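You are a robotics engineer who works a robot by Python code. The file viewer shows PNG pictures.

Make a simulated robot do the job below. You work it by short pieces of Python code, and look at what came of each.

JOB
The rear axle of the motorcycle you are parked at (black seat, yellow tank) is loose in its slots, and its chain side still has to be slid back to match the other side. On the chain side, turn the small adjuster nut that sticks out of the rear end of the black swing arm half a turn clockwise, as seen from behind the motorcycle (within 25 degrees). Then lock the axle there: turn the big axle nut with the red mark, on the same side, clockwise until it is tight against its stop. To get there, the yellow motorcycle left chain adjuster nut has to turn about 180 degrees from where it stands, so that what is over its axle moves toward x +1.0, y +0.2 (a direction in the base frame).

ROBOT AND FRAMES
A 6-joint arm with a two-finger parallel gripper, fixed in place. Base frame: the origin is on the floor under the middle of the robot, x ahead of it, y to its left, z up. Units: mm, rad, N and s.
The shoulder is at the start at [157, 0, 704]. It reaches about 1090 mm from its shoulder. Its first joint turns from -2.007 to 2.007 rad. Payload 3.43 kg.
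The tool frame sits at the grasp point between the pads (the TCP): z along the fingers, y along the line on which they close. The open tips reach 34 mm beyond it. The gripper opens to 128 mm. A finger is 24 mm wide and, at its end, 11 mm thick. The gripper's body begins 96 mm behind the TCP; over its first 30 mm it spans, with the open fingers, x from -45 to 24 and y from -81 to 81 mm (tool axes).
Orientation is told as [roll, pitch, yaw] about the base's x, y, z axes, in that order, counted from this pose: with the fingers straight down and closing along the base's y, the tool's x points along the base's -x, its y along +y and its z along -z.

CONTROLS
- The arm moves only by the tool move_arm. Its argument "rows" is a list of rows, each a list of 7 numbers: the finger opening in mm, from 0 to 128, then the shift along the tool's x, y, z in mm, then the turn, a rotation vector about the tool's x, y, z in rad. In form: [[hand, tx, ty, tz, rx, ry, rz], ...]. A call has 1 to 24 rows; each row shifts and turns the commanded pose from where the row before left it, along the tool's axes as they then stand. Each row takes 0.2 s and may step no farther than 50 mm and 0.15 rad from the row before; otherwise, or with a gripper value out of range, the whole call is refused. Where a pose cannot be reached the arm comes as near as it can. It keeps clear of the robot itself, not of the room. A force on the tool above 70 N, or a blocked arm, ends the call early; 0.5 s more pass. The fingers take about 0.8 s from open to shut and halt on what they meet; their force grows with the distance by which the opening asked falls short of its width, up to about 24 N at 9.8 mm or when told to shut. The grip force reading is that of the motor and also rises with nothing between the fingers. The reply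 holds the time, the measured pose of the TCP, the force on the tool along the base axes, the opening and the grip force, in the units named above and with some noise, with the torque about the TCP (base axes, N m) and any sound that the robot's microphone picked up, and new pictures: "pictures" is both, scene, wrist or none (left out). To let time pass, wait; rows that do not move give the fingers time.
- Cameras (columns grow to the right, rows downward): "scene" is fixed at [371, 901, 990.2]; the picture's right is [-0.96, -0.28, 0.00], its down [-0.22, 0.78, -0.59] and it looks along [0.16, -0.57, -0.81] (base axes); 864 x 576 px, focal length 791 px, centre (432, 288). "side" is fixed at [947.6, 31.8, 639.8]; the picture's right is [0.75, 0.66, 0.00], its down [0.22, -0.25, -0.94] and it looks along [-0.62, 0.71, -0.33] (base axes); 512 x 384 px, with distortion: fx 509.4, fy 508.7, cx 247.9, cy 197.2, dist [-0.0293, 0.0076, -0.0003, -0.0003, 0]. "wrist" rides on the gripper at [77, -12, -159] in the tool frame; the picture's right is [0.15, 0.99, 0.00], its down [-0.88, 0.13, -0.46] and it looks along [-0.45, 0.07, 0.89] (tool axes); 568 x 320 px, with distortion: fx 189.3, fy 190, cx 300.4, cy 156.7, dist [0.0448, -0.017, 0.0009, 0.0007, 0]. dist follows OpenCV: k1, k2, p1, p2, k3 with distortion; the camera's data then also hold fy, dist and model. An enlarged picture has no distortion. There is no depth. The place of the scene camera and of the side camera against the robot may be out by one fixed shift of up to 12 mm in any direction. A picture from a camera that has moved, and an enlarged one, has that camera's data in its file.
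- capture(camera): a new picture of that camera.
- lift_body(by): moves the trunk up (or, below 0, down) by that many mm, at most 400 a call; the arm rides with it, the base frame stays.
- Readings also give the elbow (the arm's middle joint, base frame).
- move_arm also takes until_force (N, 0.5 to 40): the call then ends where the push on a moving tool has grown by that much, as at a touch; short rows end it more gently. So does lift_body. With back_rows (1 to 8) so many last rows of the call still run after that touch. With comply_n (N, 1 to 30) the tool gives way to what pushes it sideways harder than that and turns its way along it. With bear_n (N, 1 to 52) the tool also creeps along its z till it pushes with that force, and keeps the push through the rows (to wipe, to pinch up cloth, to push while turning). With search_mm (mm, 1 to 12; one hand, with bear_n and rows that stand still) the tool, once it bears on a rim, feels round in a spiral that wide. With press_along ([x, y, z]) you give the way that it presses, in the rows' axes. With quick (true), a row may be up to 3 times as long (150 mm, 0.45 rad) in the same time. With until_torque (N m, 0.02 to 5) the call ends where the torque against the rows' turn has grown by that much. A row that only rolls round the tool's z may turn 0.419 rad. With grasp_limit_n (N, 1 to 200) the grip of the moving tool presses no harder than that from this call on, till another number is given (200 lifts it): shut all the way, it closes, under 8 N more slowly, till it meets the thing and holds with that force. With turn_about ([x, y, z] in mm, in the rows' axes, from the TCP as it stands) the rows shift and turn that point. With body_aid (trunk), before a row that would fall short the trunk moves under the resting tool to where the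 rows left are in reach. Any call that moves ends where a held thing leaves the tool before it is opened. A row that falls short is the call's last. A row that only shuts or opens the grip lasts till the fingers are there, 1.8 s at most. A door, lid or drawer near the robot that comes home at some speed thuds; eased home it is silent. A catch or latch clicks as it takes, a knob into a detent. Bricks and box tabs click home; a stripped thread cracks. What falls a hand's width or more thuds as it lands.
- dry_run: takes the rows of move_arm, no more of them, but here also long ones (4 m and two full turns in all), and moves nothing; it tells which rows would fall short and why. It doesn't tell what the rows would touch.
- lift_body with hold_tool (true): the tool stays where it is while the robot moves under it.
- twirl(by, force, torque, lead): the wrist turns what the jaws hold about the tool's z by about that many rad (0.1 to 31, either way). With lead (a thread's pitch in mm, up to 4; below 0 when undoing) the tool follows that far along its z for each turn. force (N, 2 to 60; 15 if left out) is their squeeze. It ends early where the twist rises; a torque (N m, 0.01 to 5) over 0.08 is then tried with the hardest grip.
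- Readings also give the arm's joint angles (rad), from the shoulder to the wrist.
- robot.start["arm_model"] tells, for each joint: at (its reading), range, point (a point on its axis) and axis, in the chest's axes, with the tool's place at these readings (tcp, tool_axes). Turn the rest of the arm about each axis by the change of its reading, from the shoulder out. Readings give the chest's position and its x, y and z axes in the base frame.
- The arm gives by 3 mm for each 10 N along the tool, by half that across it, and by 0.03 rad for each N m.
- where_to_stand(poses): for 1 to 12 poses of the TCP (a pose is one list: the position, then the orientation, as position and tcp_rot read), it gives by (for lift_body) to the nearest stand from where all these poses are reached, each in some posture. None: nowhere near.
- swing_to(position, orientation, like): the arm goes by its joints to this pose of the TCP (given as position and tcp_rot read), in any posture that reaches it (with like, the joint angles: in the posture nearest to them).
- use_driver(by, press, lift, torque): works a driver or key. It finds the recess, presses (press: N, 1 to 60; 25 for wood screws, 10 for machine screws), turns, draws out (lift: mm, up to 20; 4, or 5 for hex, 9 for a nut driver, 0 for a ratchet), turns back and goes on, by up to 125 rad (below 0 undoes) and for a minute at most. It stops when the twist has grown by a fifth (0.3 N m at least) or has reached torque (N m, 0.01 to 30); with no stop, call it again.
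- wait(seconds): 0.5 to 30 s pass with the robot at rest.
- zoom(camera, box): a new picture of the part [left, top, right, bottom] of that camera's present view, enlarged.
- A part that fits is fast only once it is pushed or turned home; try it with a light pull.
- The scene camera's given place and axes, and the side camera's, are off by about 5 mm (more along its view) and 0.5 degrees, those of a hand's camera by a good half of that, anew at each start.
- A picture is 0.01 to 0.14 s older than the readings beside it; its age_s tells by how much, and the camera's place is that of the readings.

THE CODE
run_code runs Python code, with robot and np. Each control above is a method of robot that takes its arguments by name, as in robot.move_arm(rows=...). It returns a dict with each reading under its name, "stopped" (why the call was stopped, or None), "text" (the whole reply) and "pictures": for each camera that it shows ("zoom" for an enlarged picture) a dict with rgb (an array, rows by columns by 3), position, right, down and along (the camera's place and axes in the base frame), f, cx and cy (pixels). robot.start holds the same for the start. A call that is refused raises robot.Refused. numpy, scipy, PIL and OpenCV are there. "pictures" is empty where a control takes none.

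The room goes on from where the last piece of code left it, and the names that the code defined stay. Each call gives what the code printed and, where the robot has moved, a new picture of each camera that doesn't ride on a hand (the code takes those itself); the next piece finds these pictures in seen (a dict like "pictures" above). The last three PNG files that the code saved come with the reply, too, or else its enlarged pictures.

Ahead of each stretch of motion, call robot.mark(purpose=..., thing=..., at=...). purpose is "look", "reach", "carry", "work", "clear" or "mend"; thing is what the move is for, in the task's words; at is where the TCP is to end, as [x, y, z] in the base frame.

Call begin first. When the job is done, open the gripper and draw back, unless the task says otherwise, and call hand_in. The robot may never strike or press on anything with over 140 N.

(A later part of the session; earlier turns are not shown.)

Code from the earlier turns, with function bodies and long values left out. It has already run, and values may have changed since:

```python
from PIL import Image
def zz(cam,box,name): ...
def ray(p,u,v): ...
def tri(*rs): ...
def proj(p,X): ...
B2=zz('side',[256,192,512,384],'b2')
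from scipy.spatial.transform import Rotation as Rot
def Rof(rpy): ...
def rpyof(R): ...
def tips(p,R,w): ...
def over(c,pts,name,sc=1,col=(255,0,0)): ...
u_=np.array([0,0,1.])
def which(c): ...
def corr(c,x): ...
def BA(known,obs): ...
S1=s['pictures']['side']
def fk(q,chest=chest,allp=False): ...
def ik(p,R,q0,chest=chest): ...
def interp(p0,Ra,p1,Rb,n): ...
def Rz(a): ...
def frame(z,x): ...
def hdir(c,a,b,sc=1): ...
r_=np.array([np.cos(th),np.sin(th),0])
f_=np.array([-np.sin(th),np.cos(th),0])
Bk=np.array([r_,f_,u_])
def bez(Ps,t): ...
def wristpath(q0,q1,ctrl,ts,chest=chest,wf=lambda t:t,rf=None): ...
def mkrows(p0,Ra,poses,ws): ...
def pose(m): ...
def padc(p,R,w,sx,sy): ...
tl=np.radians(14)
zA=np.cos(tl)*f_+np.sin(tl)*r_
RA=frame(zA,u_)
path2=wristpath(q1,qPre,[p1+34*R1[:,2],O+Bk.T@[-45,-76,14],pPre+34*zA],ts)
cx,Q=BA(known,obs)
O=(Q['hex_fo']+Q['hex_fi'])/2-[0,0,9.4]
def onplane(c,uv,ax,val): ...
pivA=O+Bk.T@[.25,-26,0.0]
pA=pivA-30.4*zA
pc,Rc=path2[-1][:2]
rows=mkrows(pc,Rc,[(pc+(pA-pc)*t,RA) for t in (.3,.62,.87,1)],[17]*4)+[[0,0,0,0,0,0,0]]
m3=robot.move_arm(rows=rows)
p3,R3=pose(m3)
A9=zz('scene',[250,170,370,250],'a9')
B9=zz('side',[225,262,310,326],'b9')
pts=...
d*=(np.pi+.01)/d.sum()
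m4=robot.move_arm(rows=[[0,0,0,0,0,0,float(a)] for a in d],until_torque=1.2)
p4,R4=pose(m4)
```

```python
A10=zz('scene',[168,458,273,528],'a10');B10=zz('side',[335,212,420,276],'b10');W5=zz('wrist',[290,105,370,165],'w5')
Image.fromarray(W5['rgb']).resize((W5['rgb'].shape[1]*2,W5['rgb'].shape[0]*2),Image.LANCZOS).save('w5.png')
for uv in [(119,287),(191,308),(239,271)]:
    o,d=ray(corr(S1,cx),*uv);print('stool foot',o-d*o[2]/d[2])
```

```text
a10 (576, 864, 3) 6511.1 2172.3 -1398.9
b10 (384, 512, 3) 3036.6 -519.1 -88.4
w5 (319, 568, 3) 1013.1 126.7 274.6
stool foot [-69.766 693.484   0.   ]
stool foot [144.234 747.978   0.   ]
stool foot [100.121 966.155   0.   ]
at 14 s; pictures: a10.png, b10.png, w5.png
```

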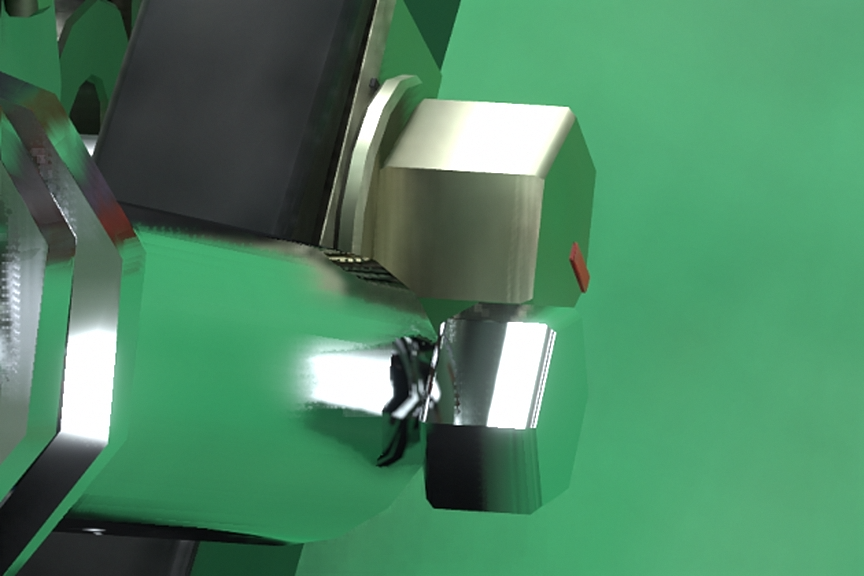

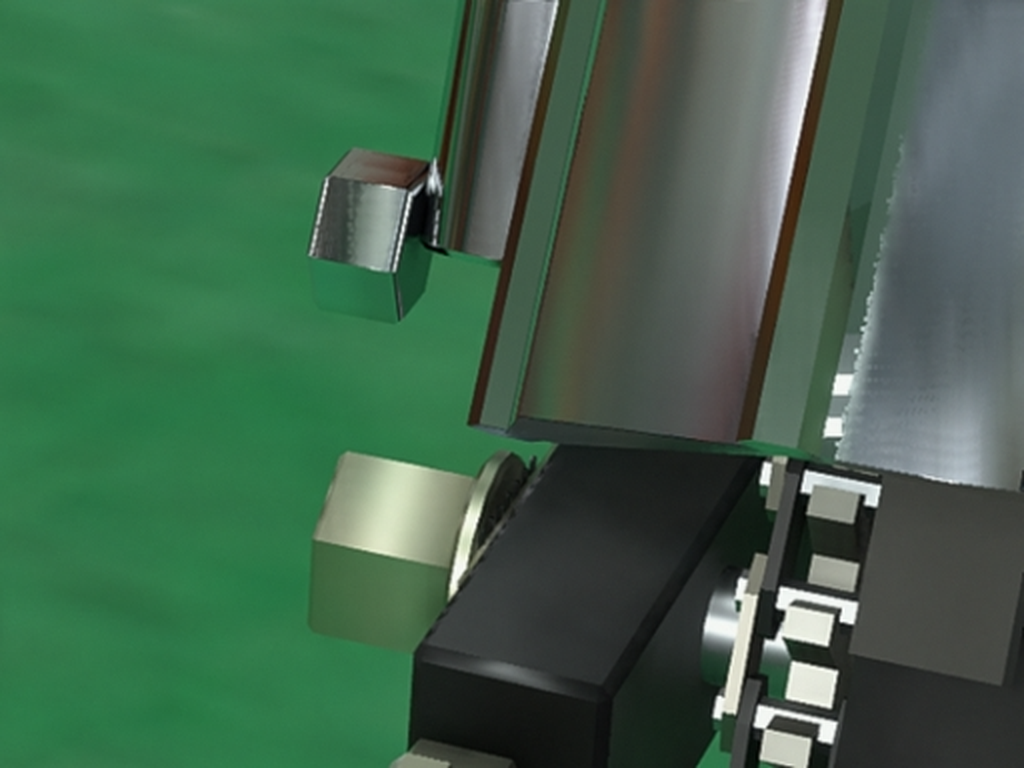

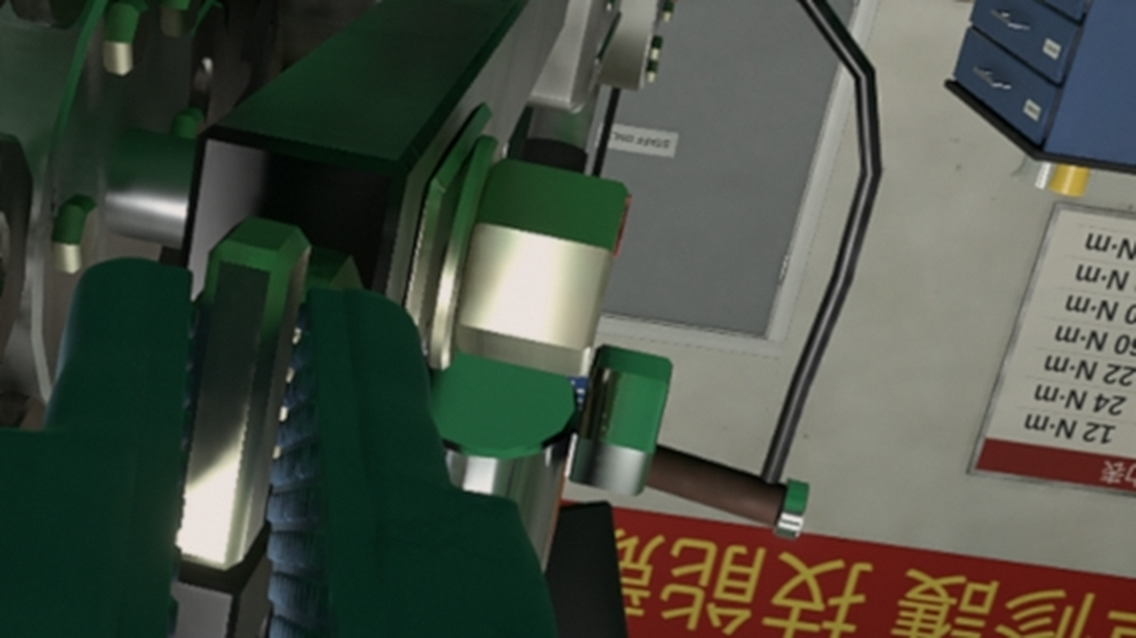

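```python
def t3(a=None,b=None,w=None):
    rs=[]
    if a: rs.append(ray(corr(A10,cx),*a))
    if b: rs.append(ray(corr(B10,cx),b[0]/2,b[1]/2))
    if w: rs.append(ray(corr(W5,cx),w[0]/2,w[1]/2))
    X,r=tri(*rs);return Bk@(X-O),np.round([np.linalg.norm(v) for v in r],2)
for n,a in dict(ax2=((544,176),(342,451),(585,375)),ax1=((572,107),(312,540),(591,351)),ax0=((597,172),(308,629),(616,251)),ax2in=((384,167),(480,477),None),ax1in=((424,99),(452,566),(459,325)),
  b_top=((540,430),(351,148),None),b_r=((557,324),(324,178),(642,495)),b_r2=(None,(308,257),(654,455)),b_low=(None,(313,306),(671,382)),tube=(None,(490,259),(500,459))).items(): print(n,t3(*a))
print([onplane(A10,uv,0,-31.7) for uv in [(544,176),(572,107),(597,172),(533,303),(575,243),(587,290)]])
cN=O+Bk.T@[-31.7,55.8,5.0]
a0=np.radians(6)
xN=np.cos(a0)*u_-np.sin(a0)*f_
q4=np.array(m4['joint angles'])
for k in range(-1,4):
    RN=frame(r_,xN)@Rz(k*np.pi/3);pN=cN+(14-34)*r_
    q,c=ik(pN,RN,[-1.25,1.5,0,1.2,1.05,-1.3,-3.4+k]);print(k,pN,q,c,fk(q,allp=True)[2][2:5])
```

```text
ax2 (array([-32.043,  54.383,  18.573]), array([0.3 , 0.3 , 0.26]))
ax1 (array([-31.83 ,  43.156,  11.057]), array([0.35, 0.08, 0.42]))
ax0 (array([-32.161,  45.065,  -2.241]), array([0.11, 0.31, 0.3 ]))
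ax2in (array([-14.546,  54.578,  19.033]), array([0.36, 0.36]))
ax1in (array([-14.609,  43.488,  11.337]), array([0.54, 0.6 , 0.07]))
b_top (array([-44.389,  91.631,  44.735]), array([0.59, 0.59]))
b_r (array([-44.142,  80.314,  44.577]), array([0.15, 0.15, 0.02]))
b_r2 (array([-44.04 ,  74.959,  35.554]), array([0.24, 0.24]))
b_low (array([-44.298,  81.164,  26.111]), array([0.01, 0.01]))
tube (array([-21.127,  73.936,  40.825]), array([1.12, 1.12]))
[array([-31.7  ,  53.393,  16.697]), array([-31.7  ,  43.338,  11.841]), array([-31.7  ,  44.278,  -3.908]), array([-31.7  ,  65.099,   9.978]), array([-31.7  ,  53.666,  -1.33 ]), array([-31.7  ,  55.476, -10.394])]
-1 [594.267 683.018 305.097] [-1.273  1.593  0.     1.049  1.106 -1.331 -4.526] 7.020705728780118e-26 [array([279.873, 401.011, 654.025]), array([309.34 , 497.073, 555.723]), array([349.422, 627.749, 305.033])]
0 [594.267 683.018 305.097] [-1.273  1.594  0.     1.049  1.106 -1.331 -3.479] 1.3339988739215189e-25 [array([279.853, 401.002, 653.904]), array([309.321, 497.082, 555.619]), array([349.41 , 627.8  , 304.953])]
1 [594.267 683.018 305.097] [-1.273  1.594  0.     1.048  1.106 -1.331 -2.432] 1.0704080154204499e-26 [array([279.822, 401.004, 653.849]), array([309.291, 497.11 , 555.59 ]), array([349.389, 627.894, 304.959])]
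2 [594.267 683.018 305.097] [-1.273  1.594  0.     1.048  1.106 -1.331 -1.385] 6.581701321409969e-26 [array([279.811, 401.016, 653.914]), array([309.279, 497.131, 555.664]), array([349.38 , 627.935, 305.044])]
3 [594.267 683.018 305.097] [-1.273  1.593  0.     1.049  1.106 -1.331 -0.338] 6.713067244986591e-26 [array([279.831, 401.025, 654.035]), array([309.298, 497.122, 555.767]), array([349.391, 627.884, 305.124])]
at 14 s; pictures: none, as the robot has not moved
```

```python
cN=O+Bk.T@[-31.9,56.0,5.0]
RN=frame(r_,xN)@Rz(np.pi/3);pN=cN+(13-34)*r_;pNpre=pN-33*r_
Rc=RA@Rz(np.pi+.01);pc=pA.copy()
pB=pA-19*zA
qB,_=ik(pB,Rc,q4);qN,_=ik(pNpre,RN,[-1.27,1.59,0,1.05,1.1,-1.33,-2.43]);print(qB,qN)
N=24;ts=np.r_[0.7,np.ones(N-3),.8,.5].cumsum();ts/=ts[-1]
ctrl=[pB+34*zA,O+Bk.T@[-45,-72,0],O+Bk.T@[-125,45,5],pNpre+34*r_]
path3=[];q=qB
yaw=-(np.pi/2-tl);Rend=Rz(yaw)@Rc;roll=Rot.from_matrix(Rend.T@RN).as_rotvec();print(roll)
for t in ts:
    R=Rz(yaw*t)@Rc@Rot.from_rotvec(roll*t).as_matrix();p=bez(ctrl,t)-34*R[:,2];q,c=ik(p,R,q);path3.append((p,R,q))
ws=np.interp(np.arange(N),[0,6,14],[20,20,35])
rows3=mkrows(pB,Rc,path3,ws)
boxes={'tab':([-4,-32,-18],[4,-18,18]),'hex':([-11,-19,-10],[11,0,10]),'arm':([-14,5,-20],[16,300,25]),'nut':([-32,42,-9],[-14,70,19]),'bolt':([-45,75,26],[-10,98,46]),'shock':([-45,70,40],[10,250,400]),'wheel':([66,-240,-300],[170,350,300]),'fender':([38,-260,130],[190,0,350]),'peg':([-85,140,60],[-30,230,200]),'signal':([-60,-130,285],[30,-50,365])}
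g=np.linspace(0,1,5)
def boxpts(lo,hi): return np.array([[lo[0]+(hi[0]-lo[0])*a,lo[1]+(hi[1]-lo[1])*b,lo[2]+(hi[2]-lo[2])*c] for a in g for b in g for c in g])
def hand(w): return np.r_[boxpts([-12,w/2,0],[12,w/2+11,34]),boxpts([-12,-w/2-11,0],[12,-w/2,34]),boxpts([-13,-w/2-17,-96],[13,w/2+17,0]),boxpts([-24,-70,-150],[24,70,-96]),boxpts([-45,-18,-140],[-24,18,-96]),boxpts([62,-28,-190],[100,2,-150]),boxpts([-50,-55,-300],[50,55,-150])]
def clear(p,R,w):
    X=(hand(w)@R.T+p-O)@Bk.T
    return min((round(float(np.linalg.norm(np.maximum(0,np.maximum(np.array(lo)-X,X-np.array(hi))),axis=1).min()),1),k) for k,(lo,hi) in boxes.items())
for (p,R,q),w,r in zip(path3,ws,rows3): print(q,(Bk@(p+34*R[:,2]-O)).round(0),clear(p,R,w),round(np.linalg.norm(r[4:]),3))
print([clear(pN,RN@Rz(a),24) for a in np.arange(0,5.5,.25)],clear(pN,RN,35))
```

```text
[-0.561  1.514  0.     1.316 -1.009 -1.401  0.272] [-1.32   1.567  0.     1.124  1.14  -1.371 -2.397]
[-0. -0. -2.]
[-0.571  1.5    0.     1.366 -0.955 -1.409  0.173] [ -7. -43.   0.] (14.0, 'tab') 0.073
[-0.589  1.484  0.     1.431 -0.874 -1.424  0.035] [-13. -46.   0.] (16.3, 'tab') 0.104
[-0.613  1.47   0.     1.489 -0.788 -1.442 -0.096] [-19. -46.   0.] (19.0, 'tab') 0.104
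[-0.642  1.459  0.     1.541 -0.698 -1.462 -0.221] [-26. -45.   0.] (21.7, 'tab') 0.104
[-0.676  1.451  0.     1.585 -0.604 -1.484 -0.339] [-32. -44.   1.] (24.0, 'tab') 0.104
[-0.715  1.445  0.     1.623 -0.506 -1.506 -0.45 ] [-39. -41.   1.] (26.0, 'tab') 0.104
[-0.758  1.44   0.     1.653 -0.404 -1.526 -0.553] [-45. -37.   1.] (28.5, 'tab') 0.104
[-0.806  1.437  0.     1.676 -0.298 -1.543 -0.651] [-51. -32.   1.] (31.9, 'tab') 0.104
[-0.856  1.435  0.     1.691 -0.19  -1.555 -0.743] [-57. -26.   2.] (36.2, 'tab') 0.104
[-0.909  1.433  0.     1.699 -0.08  -1.562 -0.833] [-62. -20.   2.] (39.0, 'hex') 0.104
[-0.961  1.432  0.     1.7    0.03  -1.561 -0.921] [-67. -14.   2.] (42.6, 'hex') 0.104
[-1.013  1.432  0.     1.692  0.14  -1.554 -1.01 ] [-71.  -7.   3.] (47.2, 'hex') 0.104
[-1.063  1.433  0.     1.678  0.248 -1.541 -1.102] [-75.   0.   3.] (52.6, 'hex') 0.104
[-1.111  1.435  0.     1.655  0.353 -1.523 -1.199] [-78.   7.   3.] (55.5, 'arm') 0.104
[-1.154  1.439  0.     1.626  0.455 -1.502 -1.302] [-80.  15.   4.] (55.5, 'nut') 0.104
[-1.192  1.444  0.     1.59   0.552 -1.479 -1.411] [-81.  22.   4.] (53.5, 'nut') 0.104
[-1.226  1.451  0.     1.547  0.646 -1.456 -1.528] [-81.  28.   4.] (51.2, 'nut') 0.104
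[-1.255  1.461  0.     1.497  0.736 -1.434 -1.651] [-80.  35.   4.] (46.6, 'shock') 0.104
[-1.278  1.474  0.     1.441  0.821 -1.415 -1.781] [-78.  40.   5.] (40.7, 'shock') 0.104
[-1.296  1.489  0.     1.379  0.903 -1.399 -1.916] [-74.  45.   5.] (34.8, 'shock') 0.104
[-1.309  1.508  0.     1.31   0.979 -1.386 -2.057] [-69.  50.   5.] (27.8, 'bolt') 0.104
[-1.317  1.531  0.     1.234  1.052 -1.377 -2.202] [-63.  53.   5.] (19.5, 'bolt') 0.104
[-1.32   1.552  0.     1.168  1.107 -1.373 -2.321] [-56.  55.   5.] (12.1, 'bolt') 0.083
[-1.32   1.567  0.     1.124  1.14  -1.371 -2.397] [-52.  56.   5.] (6.9, 'bolt') 0.052
[(0.0, 'nut'), (0.0, 'nut'), (0.0, 'nut'), (0.0, 'nut'), (0.0, 'nut'), (0.0, 'nut'), (0.0, 'nut'), (0.0, 'nut'), (0.0, 'nut'), (0.0, 'nut'), (0.0, 'nut'), (0.0, 'nut'), (0.0, 'nut'), (0.0, 'nut'), (0.0, 'nut'), (0.0, 'nut'), (0.0, 'nut'), (0.0, 'nut'), (0.0, 'nut'), (0.0, 'nut'), (0.0, 'nut'), (0.0, 'nut')] (0.0, 'bolt')
at 14 s; pictures: none, as the robot has not moved
```

```python
robot.mark(purpose='clear',thing='left chain adjuster nut',at=[float(v) for v in pB])
rows=[[20,0,0,0,0,0,0]]+mkrows(pc,Rc,[(pc+(pB-pc)*t,Rc) for t in (.45,1)],20)
m5=robot.move_arm(rows=rows);print(m5['text'],m5['stopped'],pB)
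if m5['stopped'] is None and np.linalg.norm(np.array(m5['position'])-pB)<2.5:
    ws=np.interp(np.arange(N),[0,7,8,9,10],[20,20,24,27.5,31])
    robot.mark(purpose='reach',thing='axle nut with the red mark',at=[float(v) for v in pN])
    m6=robot.move_arm(rows=mkrows(pB,Rc,path3,ws),pictures='wrist');print(m6['text'],m6['stopped'],pNpre)
    p6,R6=pose(m6);print(Rot.from_matrix(RN.T@R6).as_rotvec(),Bk@(p6+34*R6[:,2]-O))
    A11=zz('scene',[150,390,345,520],'a11');B11=zz('side',[305,218,420,304],'b11');W6=zz('wrist',[245,90,355,152],'w6')
    hexv=np.array([cN+13.86*(np.cos(a)*f_+np.sin(a)*u_) for a in np.radians(36+60*np.arange(6))])
    pts=np.r_[hexv,[padc(p6,R6,31,a,b) for a in(-1,1) for b in(-1,1)]]
    over(corr(A11,cx),pts,'o1');over(corr(B11,cx),pts,'o2',2);over(corr(W6,cx),pts,'o3',2)
```

```text
clock: 15.9
position: [662.3, 563.5, 300.6]
tcp_rot: [1.577, -1.558, -0.033]
wrist_force: [0.2, -0.4, 0.0]
ft_torque: [0.01, -0.01, 0.03]
width: 19.8
grip_force: 0.2
joint angles: [-0.562, 1.511, 0.0, 1.321, -1.004, -1.401, 0.271]
elbow: [513.5, 223.4, 687.5]
joints allow a turn about the tool's z of: [2.618, -3.142]
trunk travel left (down, up): [-219.0, 571.0]
chest position: [157.1, 0.6, 704.3]
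chest axes: [[1.0, 0.0, -0.0001], [0.0, 1.0, -0.0001], [0.0001, 0.0001, 1.0]] None [661.808 565.253 300.097]
clock: 21.1
position: [560.6, 674.6, 306.0]
tcp_rot: [-1.57, 0.418, 1.788]
wrist_force: [-0.3, 0.0, 0.4]
ft_torque: [0.0, 0.01, 0.01]
width: 30.7
grip_force: 0.1
joint angles: [-1.319, 1.566, 0.0, 1.124, 1.141, -1.374, -2.396]
elbow: [261.3, 407.1, 665.9]
joints allow a turn about the tool's z of: [5.411, -0.524]
trunk travel left (down, up): [-219.0, 571.0]
chest position: [157.1, 0.6, 704.4]
chest axes: [[1.0, 0.0, -0.0001], [0.0, 1.0, -0.0002], [0.0001, 0.0002, 1.0]] None [560.859 675.694 305.097]
[-0.003  0.004  0.001] [-52.394  54.827   5.878]
a11 (576, 864, 3) 3506.0 1249.5 -451.9
b11 (384, 512, 3) 2251.0 -252.3 -91.5
w6 (319, 568, 3) 980.9 286.2 343.0
at 21 s; pictures: scene, side, o1.png, o2.png, o3.png
```

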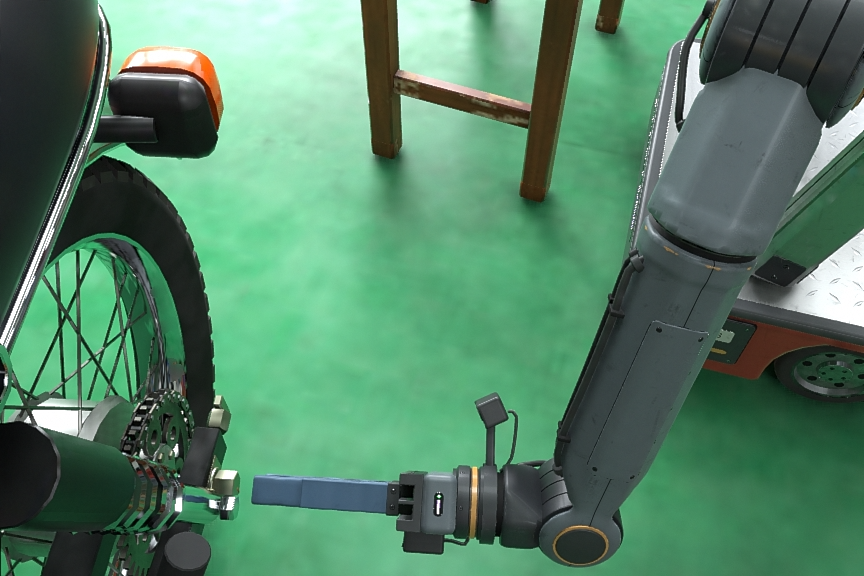

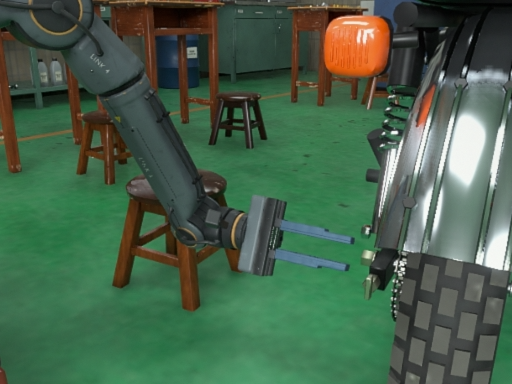

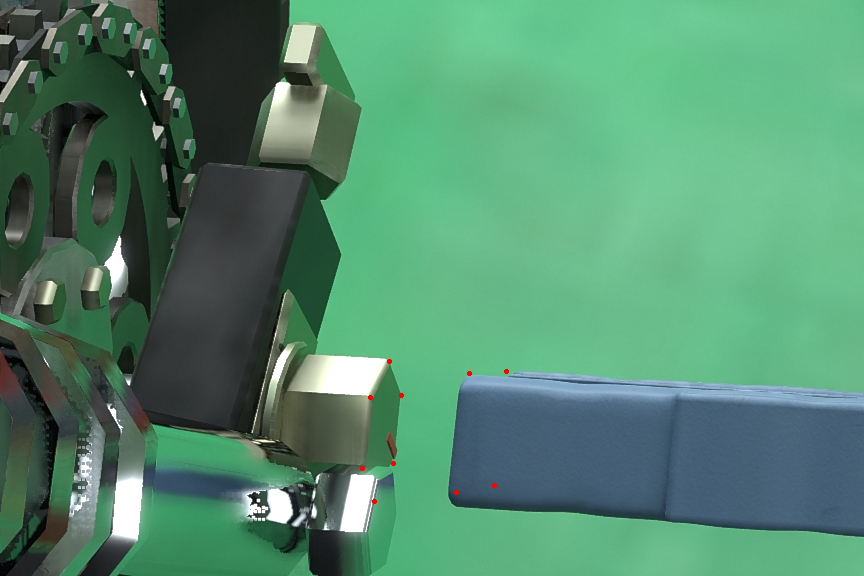

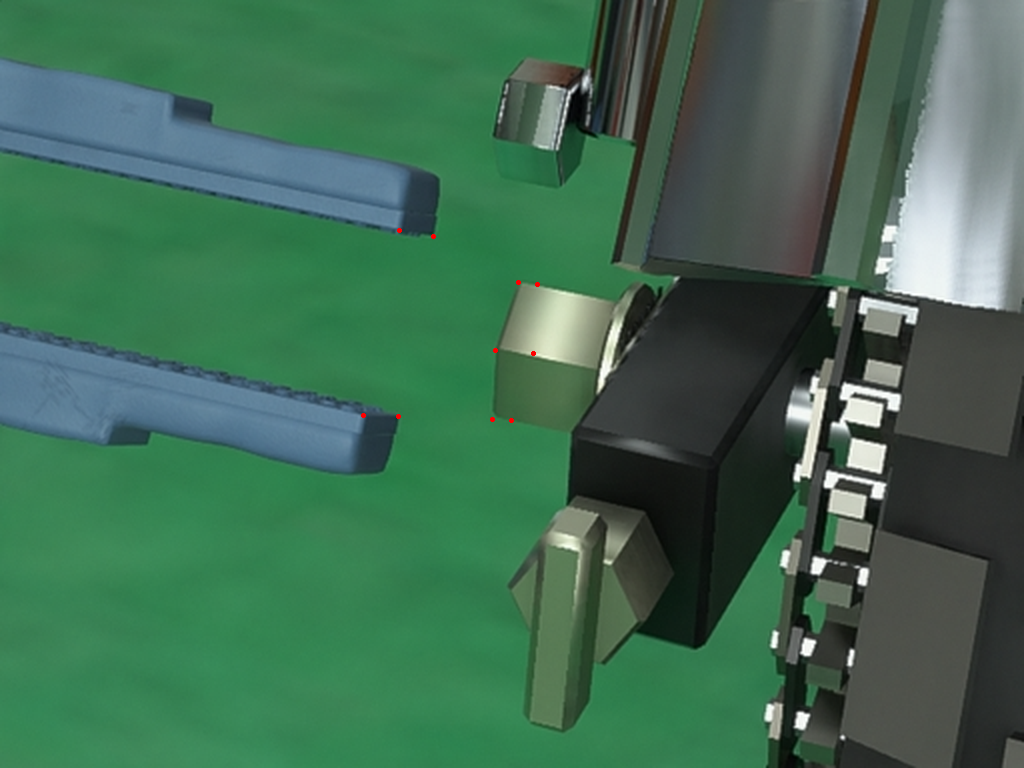

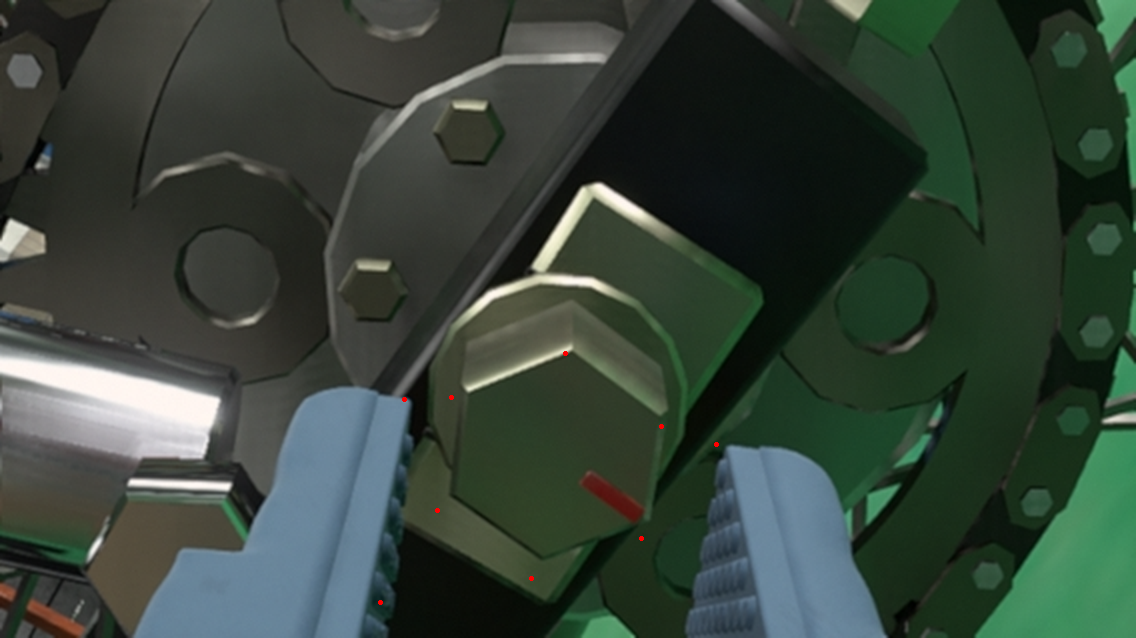

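```python
V=np.array([onplane(W6,(u/2,v/2),0,-31.9) for u,v in [(464,390),(572,348),(663,414),(646,518),(542,559),(449,494)]]);print(V,V.mean(0))
dd=V-V.mean(0);print(np.linalg.norm(dd,axis=1),np.degrees(np.arctan2(dd[:,2],dd[:,1]))%60)
for uv,sg in (((410,399),-1),((726,446),1)):
    X=Bk@(padc(p6,R6,31,1,sg)-O);print(X,onplane(W6,(uv[0]/2,uv[1]/2),0,X[0])-X)
print([onplane(A10,uv,0,-32.2) for uv in [(544,176),(572,107),(597,172),(533,303)]])
```

```text
[[-31.9    53.049  18.041]
 [-31.9    42.432  10.375]
 [-31.9    43.436  -2.46 ]
 [-31.9    55.043  -7.787]
 [-31.9    65.885  -0.311]
 [-31.9    64.707  13.076]] [-31.9    54.092   5.156]
[12.927 12.774 13.098 12.977 12.998 13.245] [34.627 35.887 35.551 34.202 35.129 36.728]
[-52.398  50.894  25.351] [-0.    -0.421 -0.473]
[-52.483  37.742  -4.259] [ 0.    -0.325 -0.919]
[array([-32.2  ,  54.104,  18.472]), array([-32.2  ,  44.075,  13.629]), array([-32.2  ,  45.012,  -2.079]), array([-32.2  ,  65.778,  11.771])]
at 21 s; pictures: none, as the robot has not moved
```

```python
cN=O+Bk.T@[-31.9,55.0,5.2];pN=cN+(13.5-34)*r_;RN2=RN@Rz(-.01)
robot.mark(purpose='reach',thing='axle nut with the red mark',at=[float(v) for v in pN])
rows=mkrows(pNpre,RN,[(pNpre+(pN-pNpre)*t,RN2) for t in (.2,.46,.72,.9,1)],31)+[[0,0,0,0,0,0,0]]
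m7=robot.move_arm(rows=rows);print(m7['text'],m7['stopped'],pN)
p7,R7=pose(m7);print(Bk@(p7+34*R7[:,2]-O))
A12=zz('scene',[150,390,345,520],'a12');B12=zz('side',[305,218,420,304],'b12');W7=zz('wrist',[245,90,355,175],'w7')
```

```text
clock: 23.1
position: [592.5, 681.7, 305.4]
tcp_rot: [-1.569, 0.43, 1.791]
wrist_force: [0.1, -0.3, -0.1]
ft_torque: [-0.07, 0.01, 0.0]
width: 23.3
grip_force: 23.9
joint angles: [-1.274, 1.592, 0.0, 1.051, 1.108, -1.333, -2.442]
elbow: [277.4, 402.7, 655.9]
joints allow a turn about the tool's z of: [5.411, -0.524]
trunk travel left (down, up): [-219.0, 571.0]
chest position: [157.1, 0.7, 704.3]
chest axes: [[1.0, 0.0, -0.0001], [0.0, 1.0, -0.0002], [0.0001, 0.0002, 1.0]] None [593.76  682.083 305.297]
[-19.713  54.828   5.247]
a12 (576, 864, 3) 3506.0 1249.5 -451.9
b12 (384, 512, 3) 2251.0 -252.3 -91.5
w7 (319, 568, 3) 715.7 285.6 249.9
at 23 s; pictures: scene, side, a12.png, b12.png, w7.png
```

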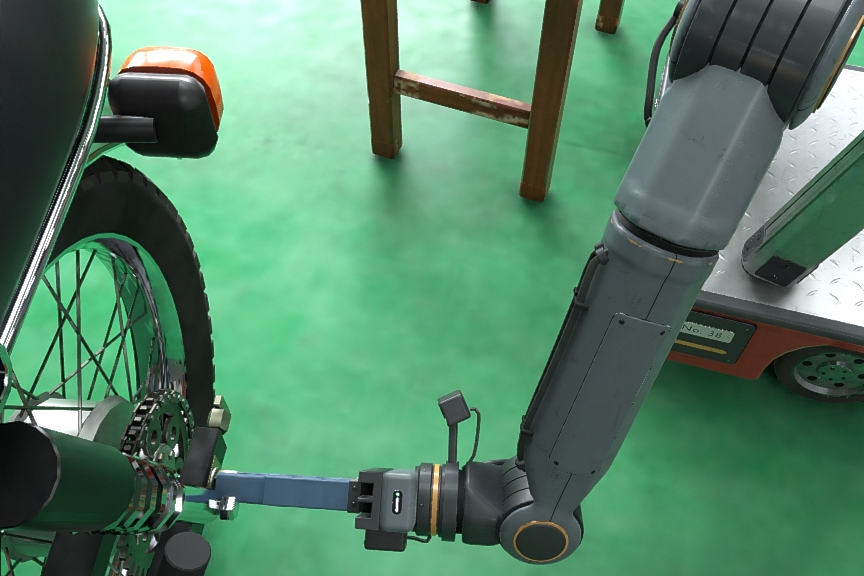

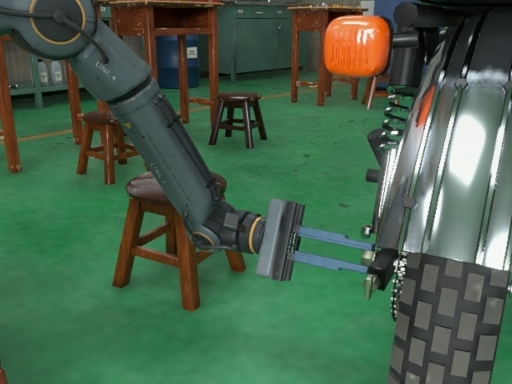

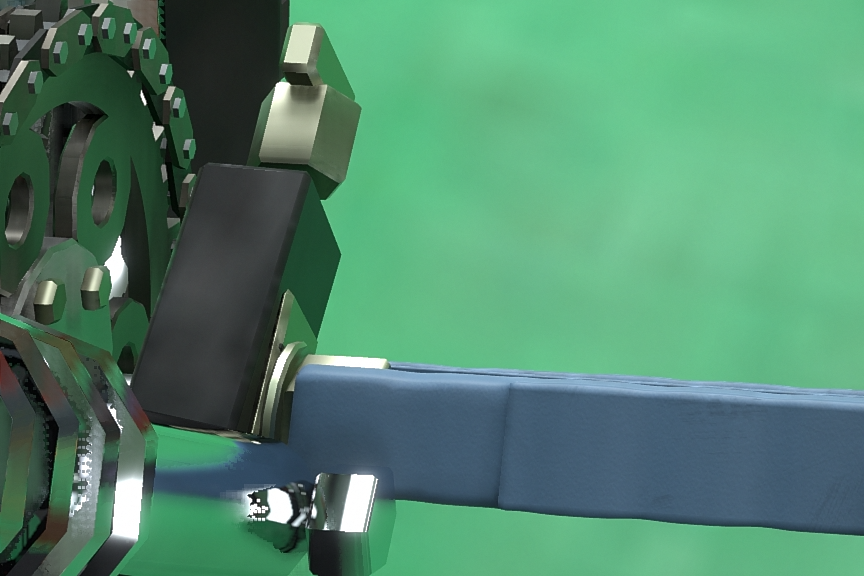

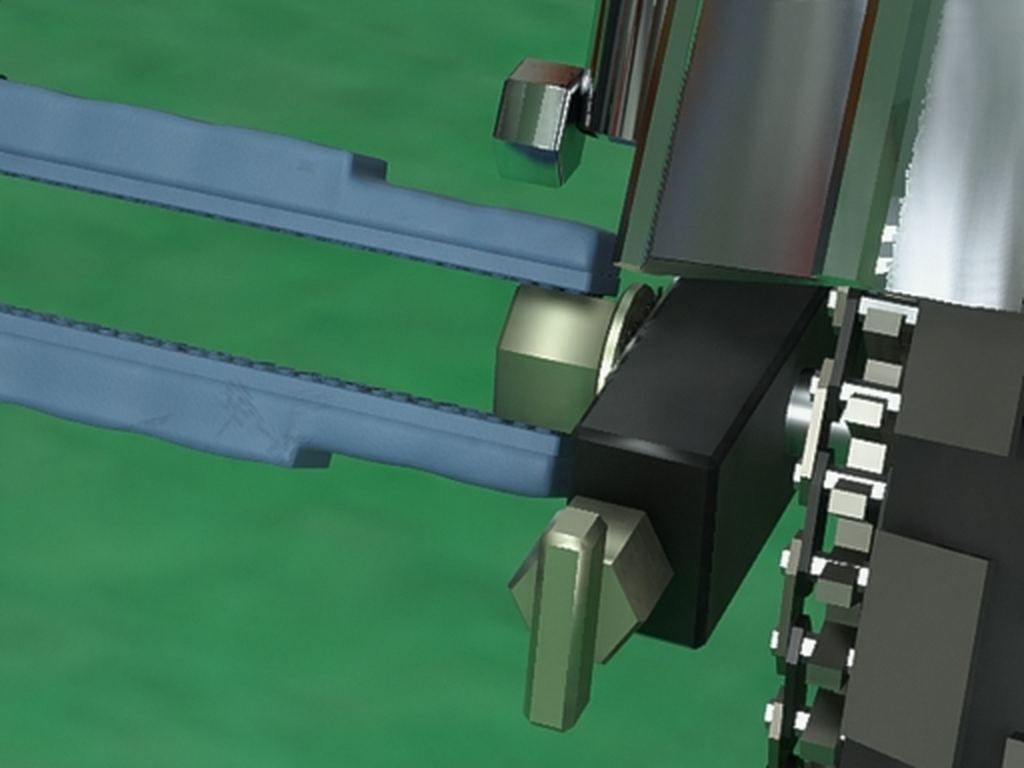

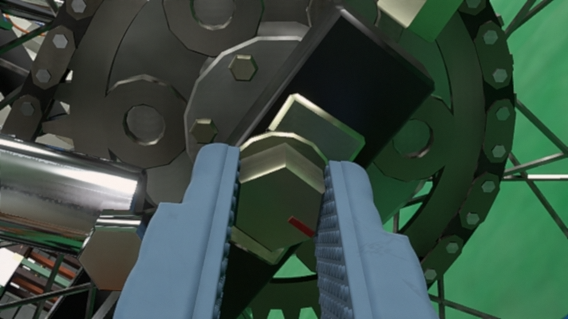

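```python
robot.mark(purpose='work',thing='axle nut with the red mark',at=[float(v) for v in pN])
m8=robot.move_arm(rows=[[0,0,0,0,0,0,a] for a in [.07]+[.12]*23],until_torque=.3);print(m8['text'],m8['stopped'])
p8,R8=pose(m8);print('turned',np.degrees(m8['joint angles'][6]-m7['joint angles'][6]),'torque',np.array(m8['ft_torque'])@r_)
A12=zz('scene',[150,390,345,520],'a12');B12=zz('side',[305,218,420,304],'b12');W8=zz('wrist',[245,90,355,175],'w7')
```

```text
clock: 26.5
position: [594.3, 682.0, 305.1]
tcp_rot: [-1.575, -1.084, 1.798]
wrist_force: [0.2, -1.7, 1.8]
ft_torque: [-0.15, -0.05, 0.01]
width: 23.7
grip_force: 24.4
joint angles: [-1.272, 1.588, 0.0, 1.059, 1.1, -1.333, -0.923]
elbow: [281.4, 399.4, 655.3]
joints allow a turn about the tool's z of: [3.84, -2.094]
trunk travel left (down, up): [-219.0, 571.0]
chest position: [157.1, 0.6, 704.4]
chest axes: [[1.0, 0.0, 0.0], [0.0, 1.0, -0.0002], [0.0, 0.0002, 1.0]]
stopped in row 15: the torque grew by the amount asked; the commanded pose is now the measured one stopped in row 15: the torque grew by the amount asked; the commanded pose is now the measured one
turned 87.03228908037205 torque -0.15732249180952038
a12 (576, 864, 3) 3506.0 1249.5 -451.9
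b12 (384, 512, 3) 2251.0 -252.3 -91.5
w7 (319, 568, 3) 715.7 285.6 249.9
at 26 s; pictures: scene, side, a12.png, b12.png, w7.png
```

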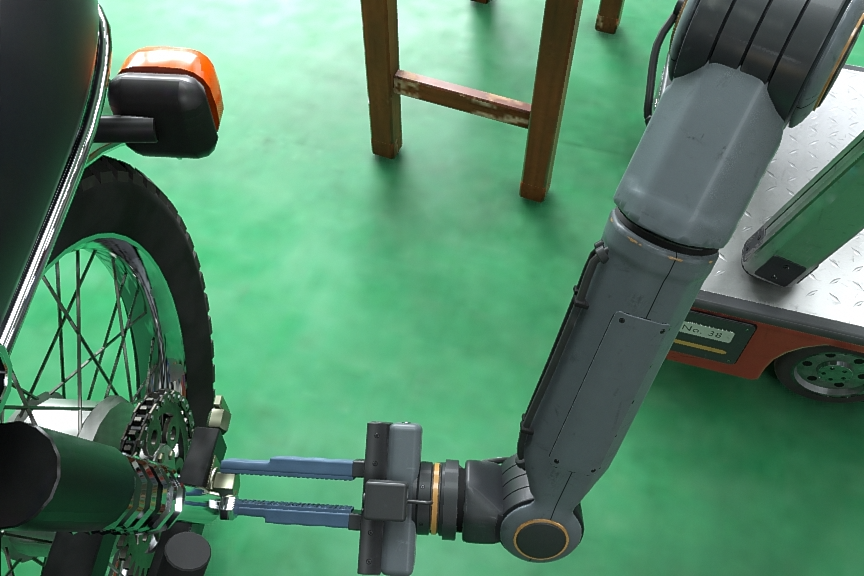

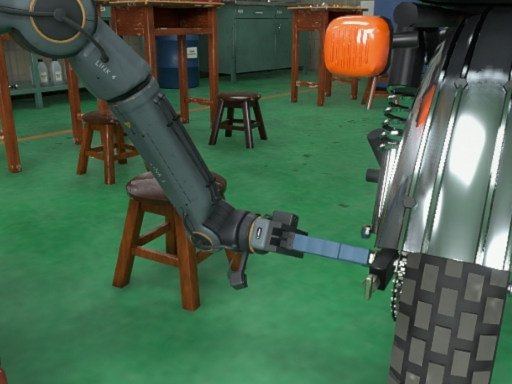

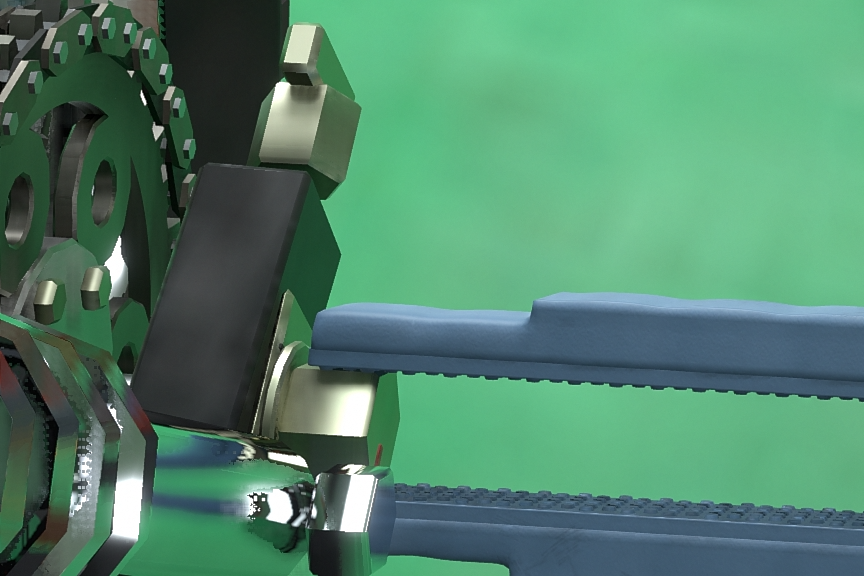

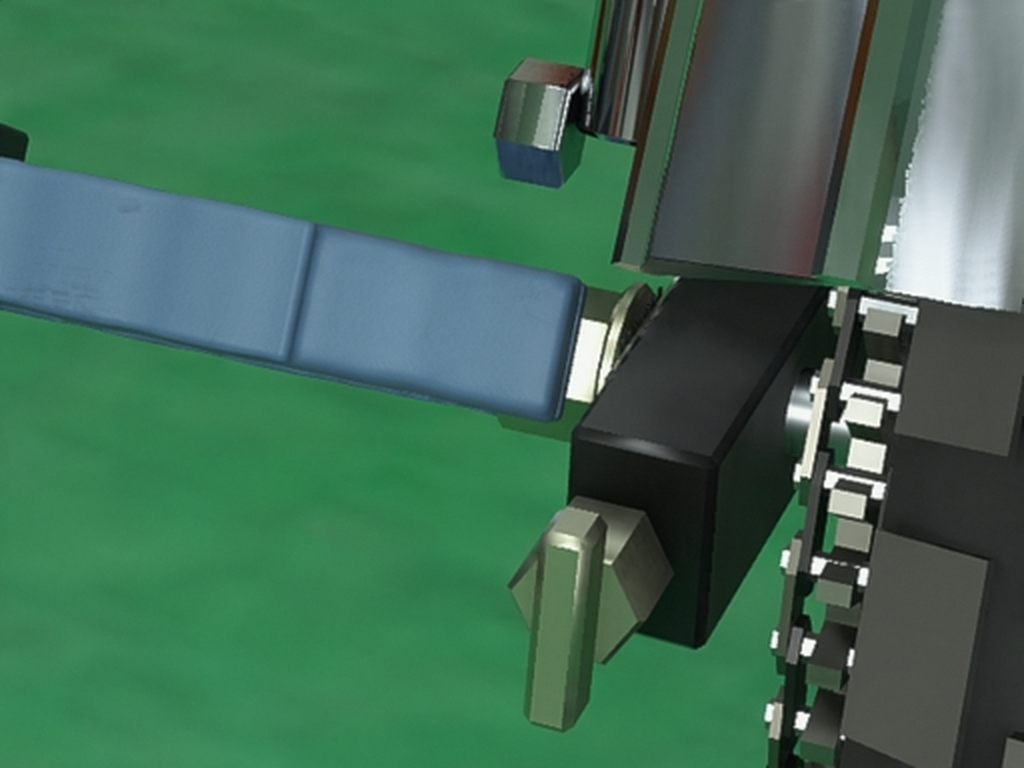

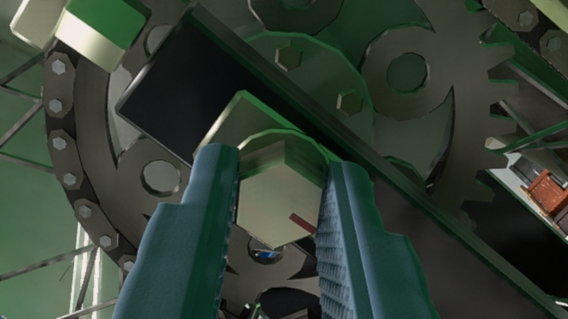

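```python
A13=zz('scene',[178,455,268,515],'a13')
robot.mark(purpose='work',thing='axle nut with the red mark',at=[float(v) for v in p8])
m9=robot.move_arm(rows=[[0,0,0,0,0,0,.025]]*4,until_torque=.55);print(m9['text'],m9['stopped'])
p9,R9=pose(m9);print('turned',np.degrees(m9['joint angles'][6]-m8['joint angles'][6]),'torque',np.array(m9['ft_torque'])@r_)
A14=zz('scene',[178,455,268,515],'a14');W9=zz('wrist',[250,110,350,167],'w9')
Image.fromarray(W9['rgb']).resize((W9['rgb'].shape[1]*2,W9['rgb'].shape[0]*2),Image.LANCZOS).save('w9.png')
```

```text
a13 (576, 864, 3) 7596.2 2438.4 -1603.2
clock: 28.2
position: [594.4, 681.7, 304.8]
tcp_rot: [-1.567, -1.172, 1.794]
wrist_force: [-0.2, -0.2, -0.1]
ft_torque: [-0.37, -0.21, 0.09]
width: 24.5
grip_force: 23.7
joint angles: [-1.272, 1.587, 0.0, 1.061, 1.101, -1.33, -0.834]
elbow: [279.6, 403.5, 656.8]
joints allow a turn about the tool's z of: [3.84, -2.094]
trunk travel left (down, up): [-219.0, 571.0]
chest position: [157.1, 0.6, 704.4]
chest axes: [[1.0, 0.0, 0.0], [0.0, 1.0, -0.0002], [0.0, 0.0002, 1.0]] None
turned 5.099324376664331 torque -0.40711548417406285
a14 (576, 864, 3) 7596.2 2438.4 -1603.2
w9 (319, 568, 3) 1065.2 286.1 261.0
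at 28 s; pictures: scene, side, a13.png, a14.png, w9.png
```

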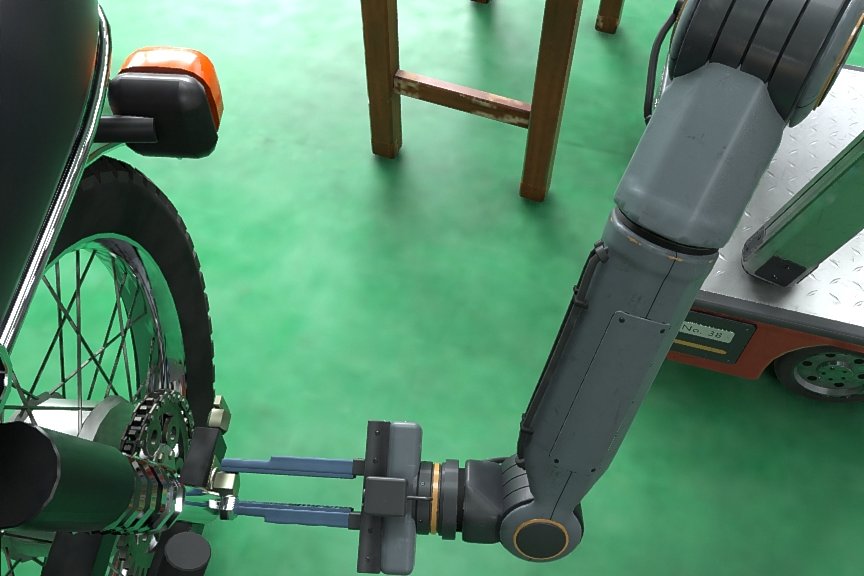

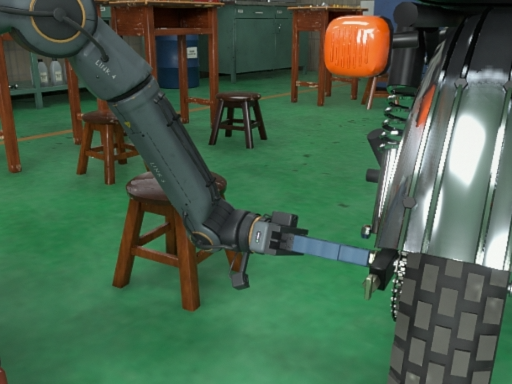

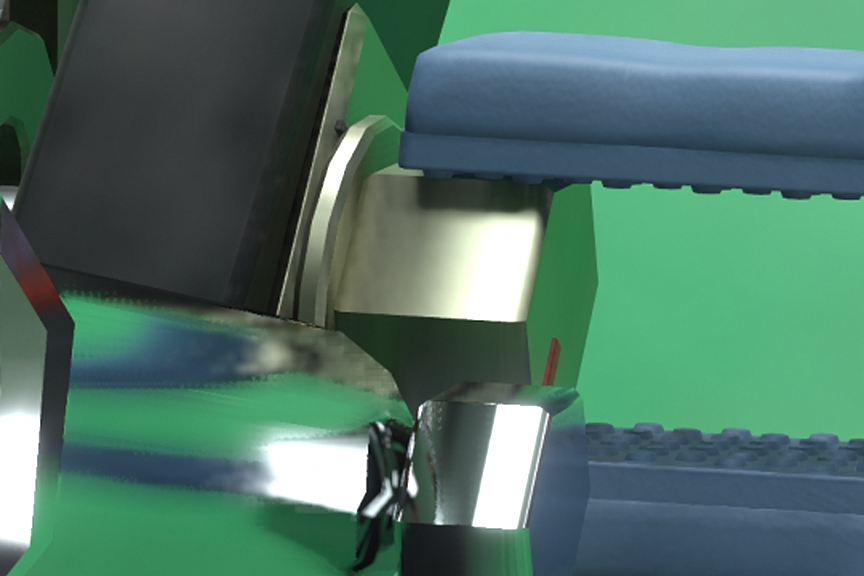

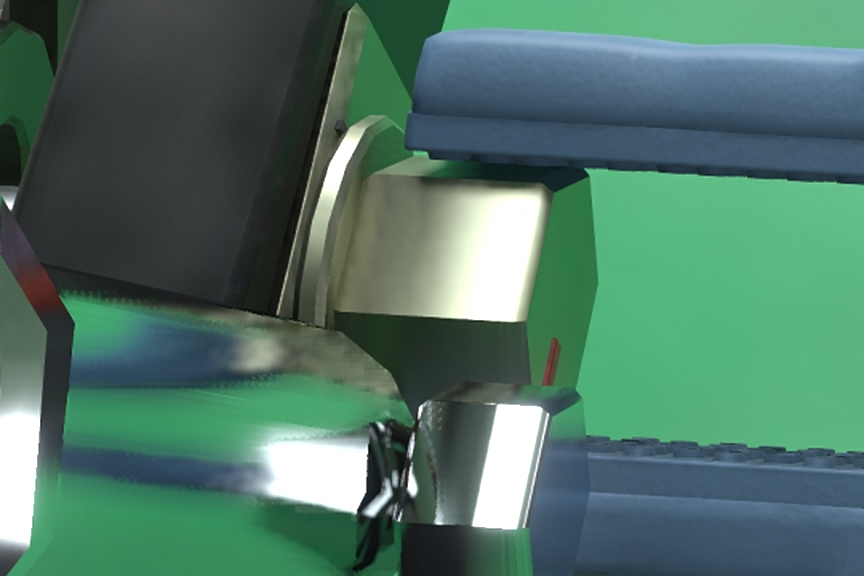

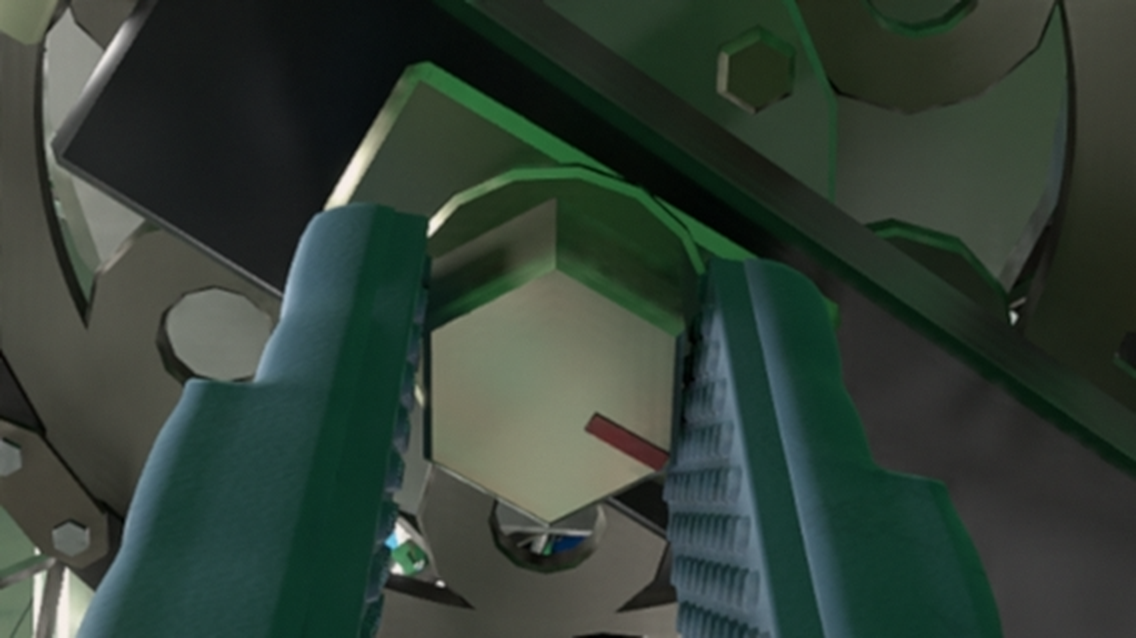

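```python
robot.mark(purpose='clear',thing='axle nut with the red mark',at=[float(v) for v in p9-100*R9[:,2]])
rows=[[34,0,0,0,0,0,0]]+[[w,0,0,-d,0,0,0] for w,d in ((34,10),(34,20),(40,25),(48,23),(55,15),(60,7))]
m10=robot.move_arm(rows=rows);print(m10['text'],m10['stopped'])
A15=zz('scene',[178,455,268,515],'a15');B15=zz('side',[340,240,425,304],'b15');W10=zz('wrist',[225,45,375,130],'w10')
```

```text
clock: 30.2
position: [496.4, 658.5, 304.9]
tcp_rot: [-1.554, -1.191, 1.785]
wrist_force: [0.5, -0.9, -0.6]
ft_torque: [0.03, -0.02, 0.0]
width: 59.7
grip_force: 0.1
joint angles: [-1.415, 1.518, 0.0, 1.258, 1.213, -1.431, -0.721]
elbow: [222.9, 416.2, 684.4]
joints allow a turn about the tool's z of: [3.665, -2.269]
trunk travel left (down, up): [-219.0, 571.0]
chest position: [157.1, 0.6, 704.4]
chest axes: [[1.0, -0.0001, 0.0], [0.0001, 1.0, -0.0002], [0.0, 0.0002, 1.0]] None
a15 (576, 864, 3) 7596.2 2438.4 -1603.2
b15 (384, 512, 3) 3028.7 -547.4 -255.5
w10 (319, 568, 3) 721.9 285.8 419.8
at 30 s; pictures: scene, side, a15.png, b15.png, w10.png
```

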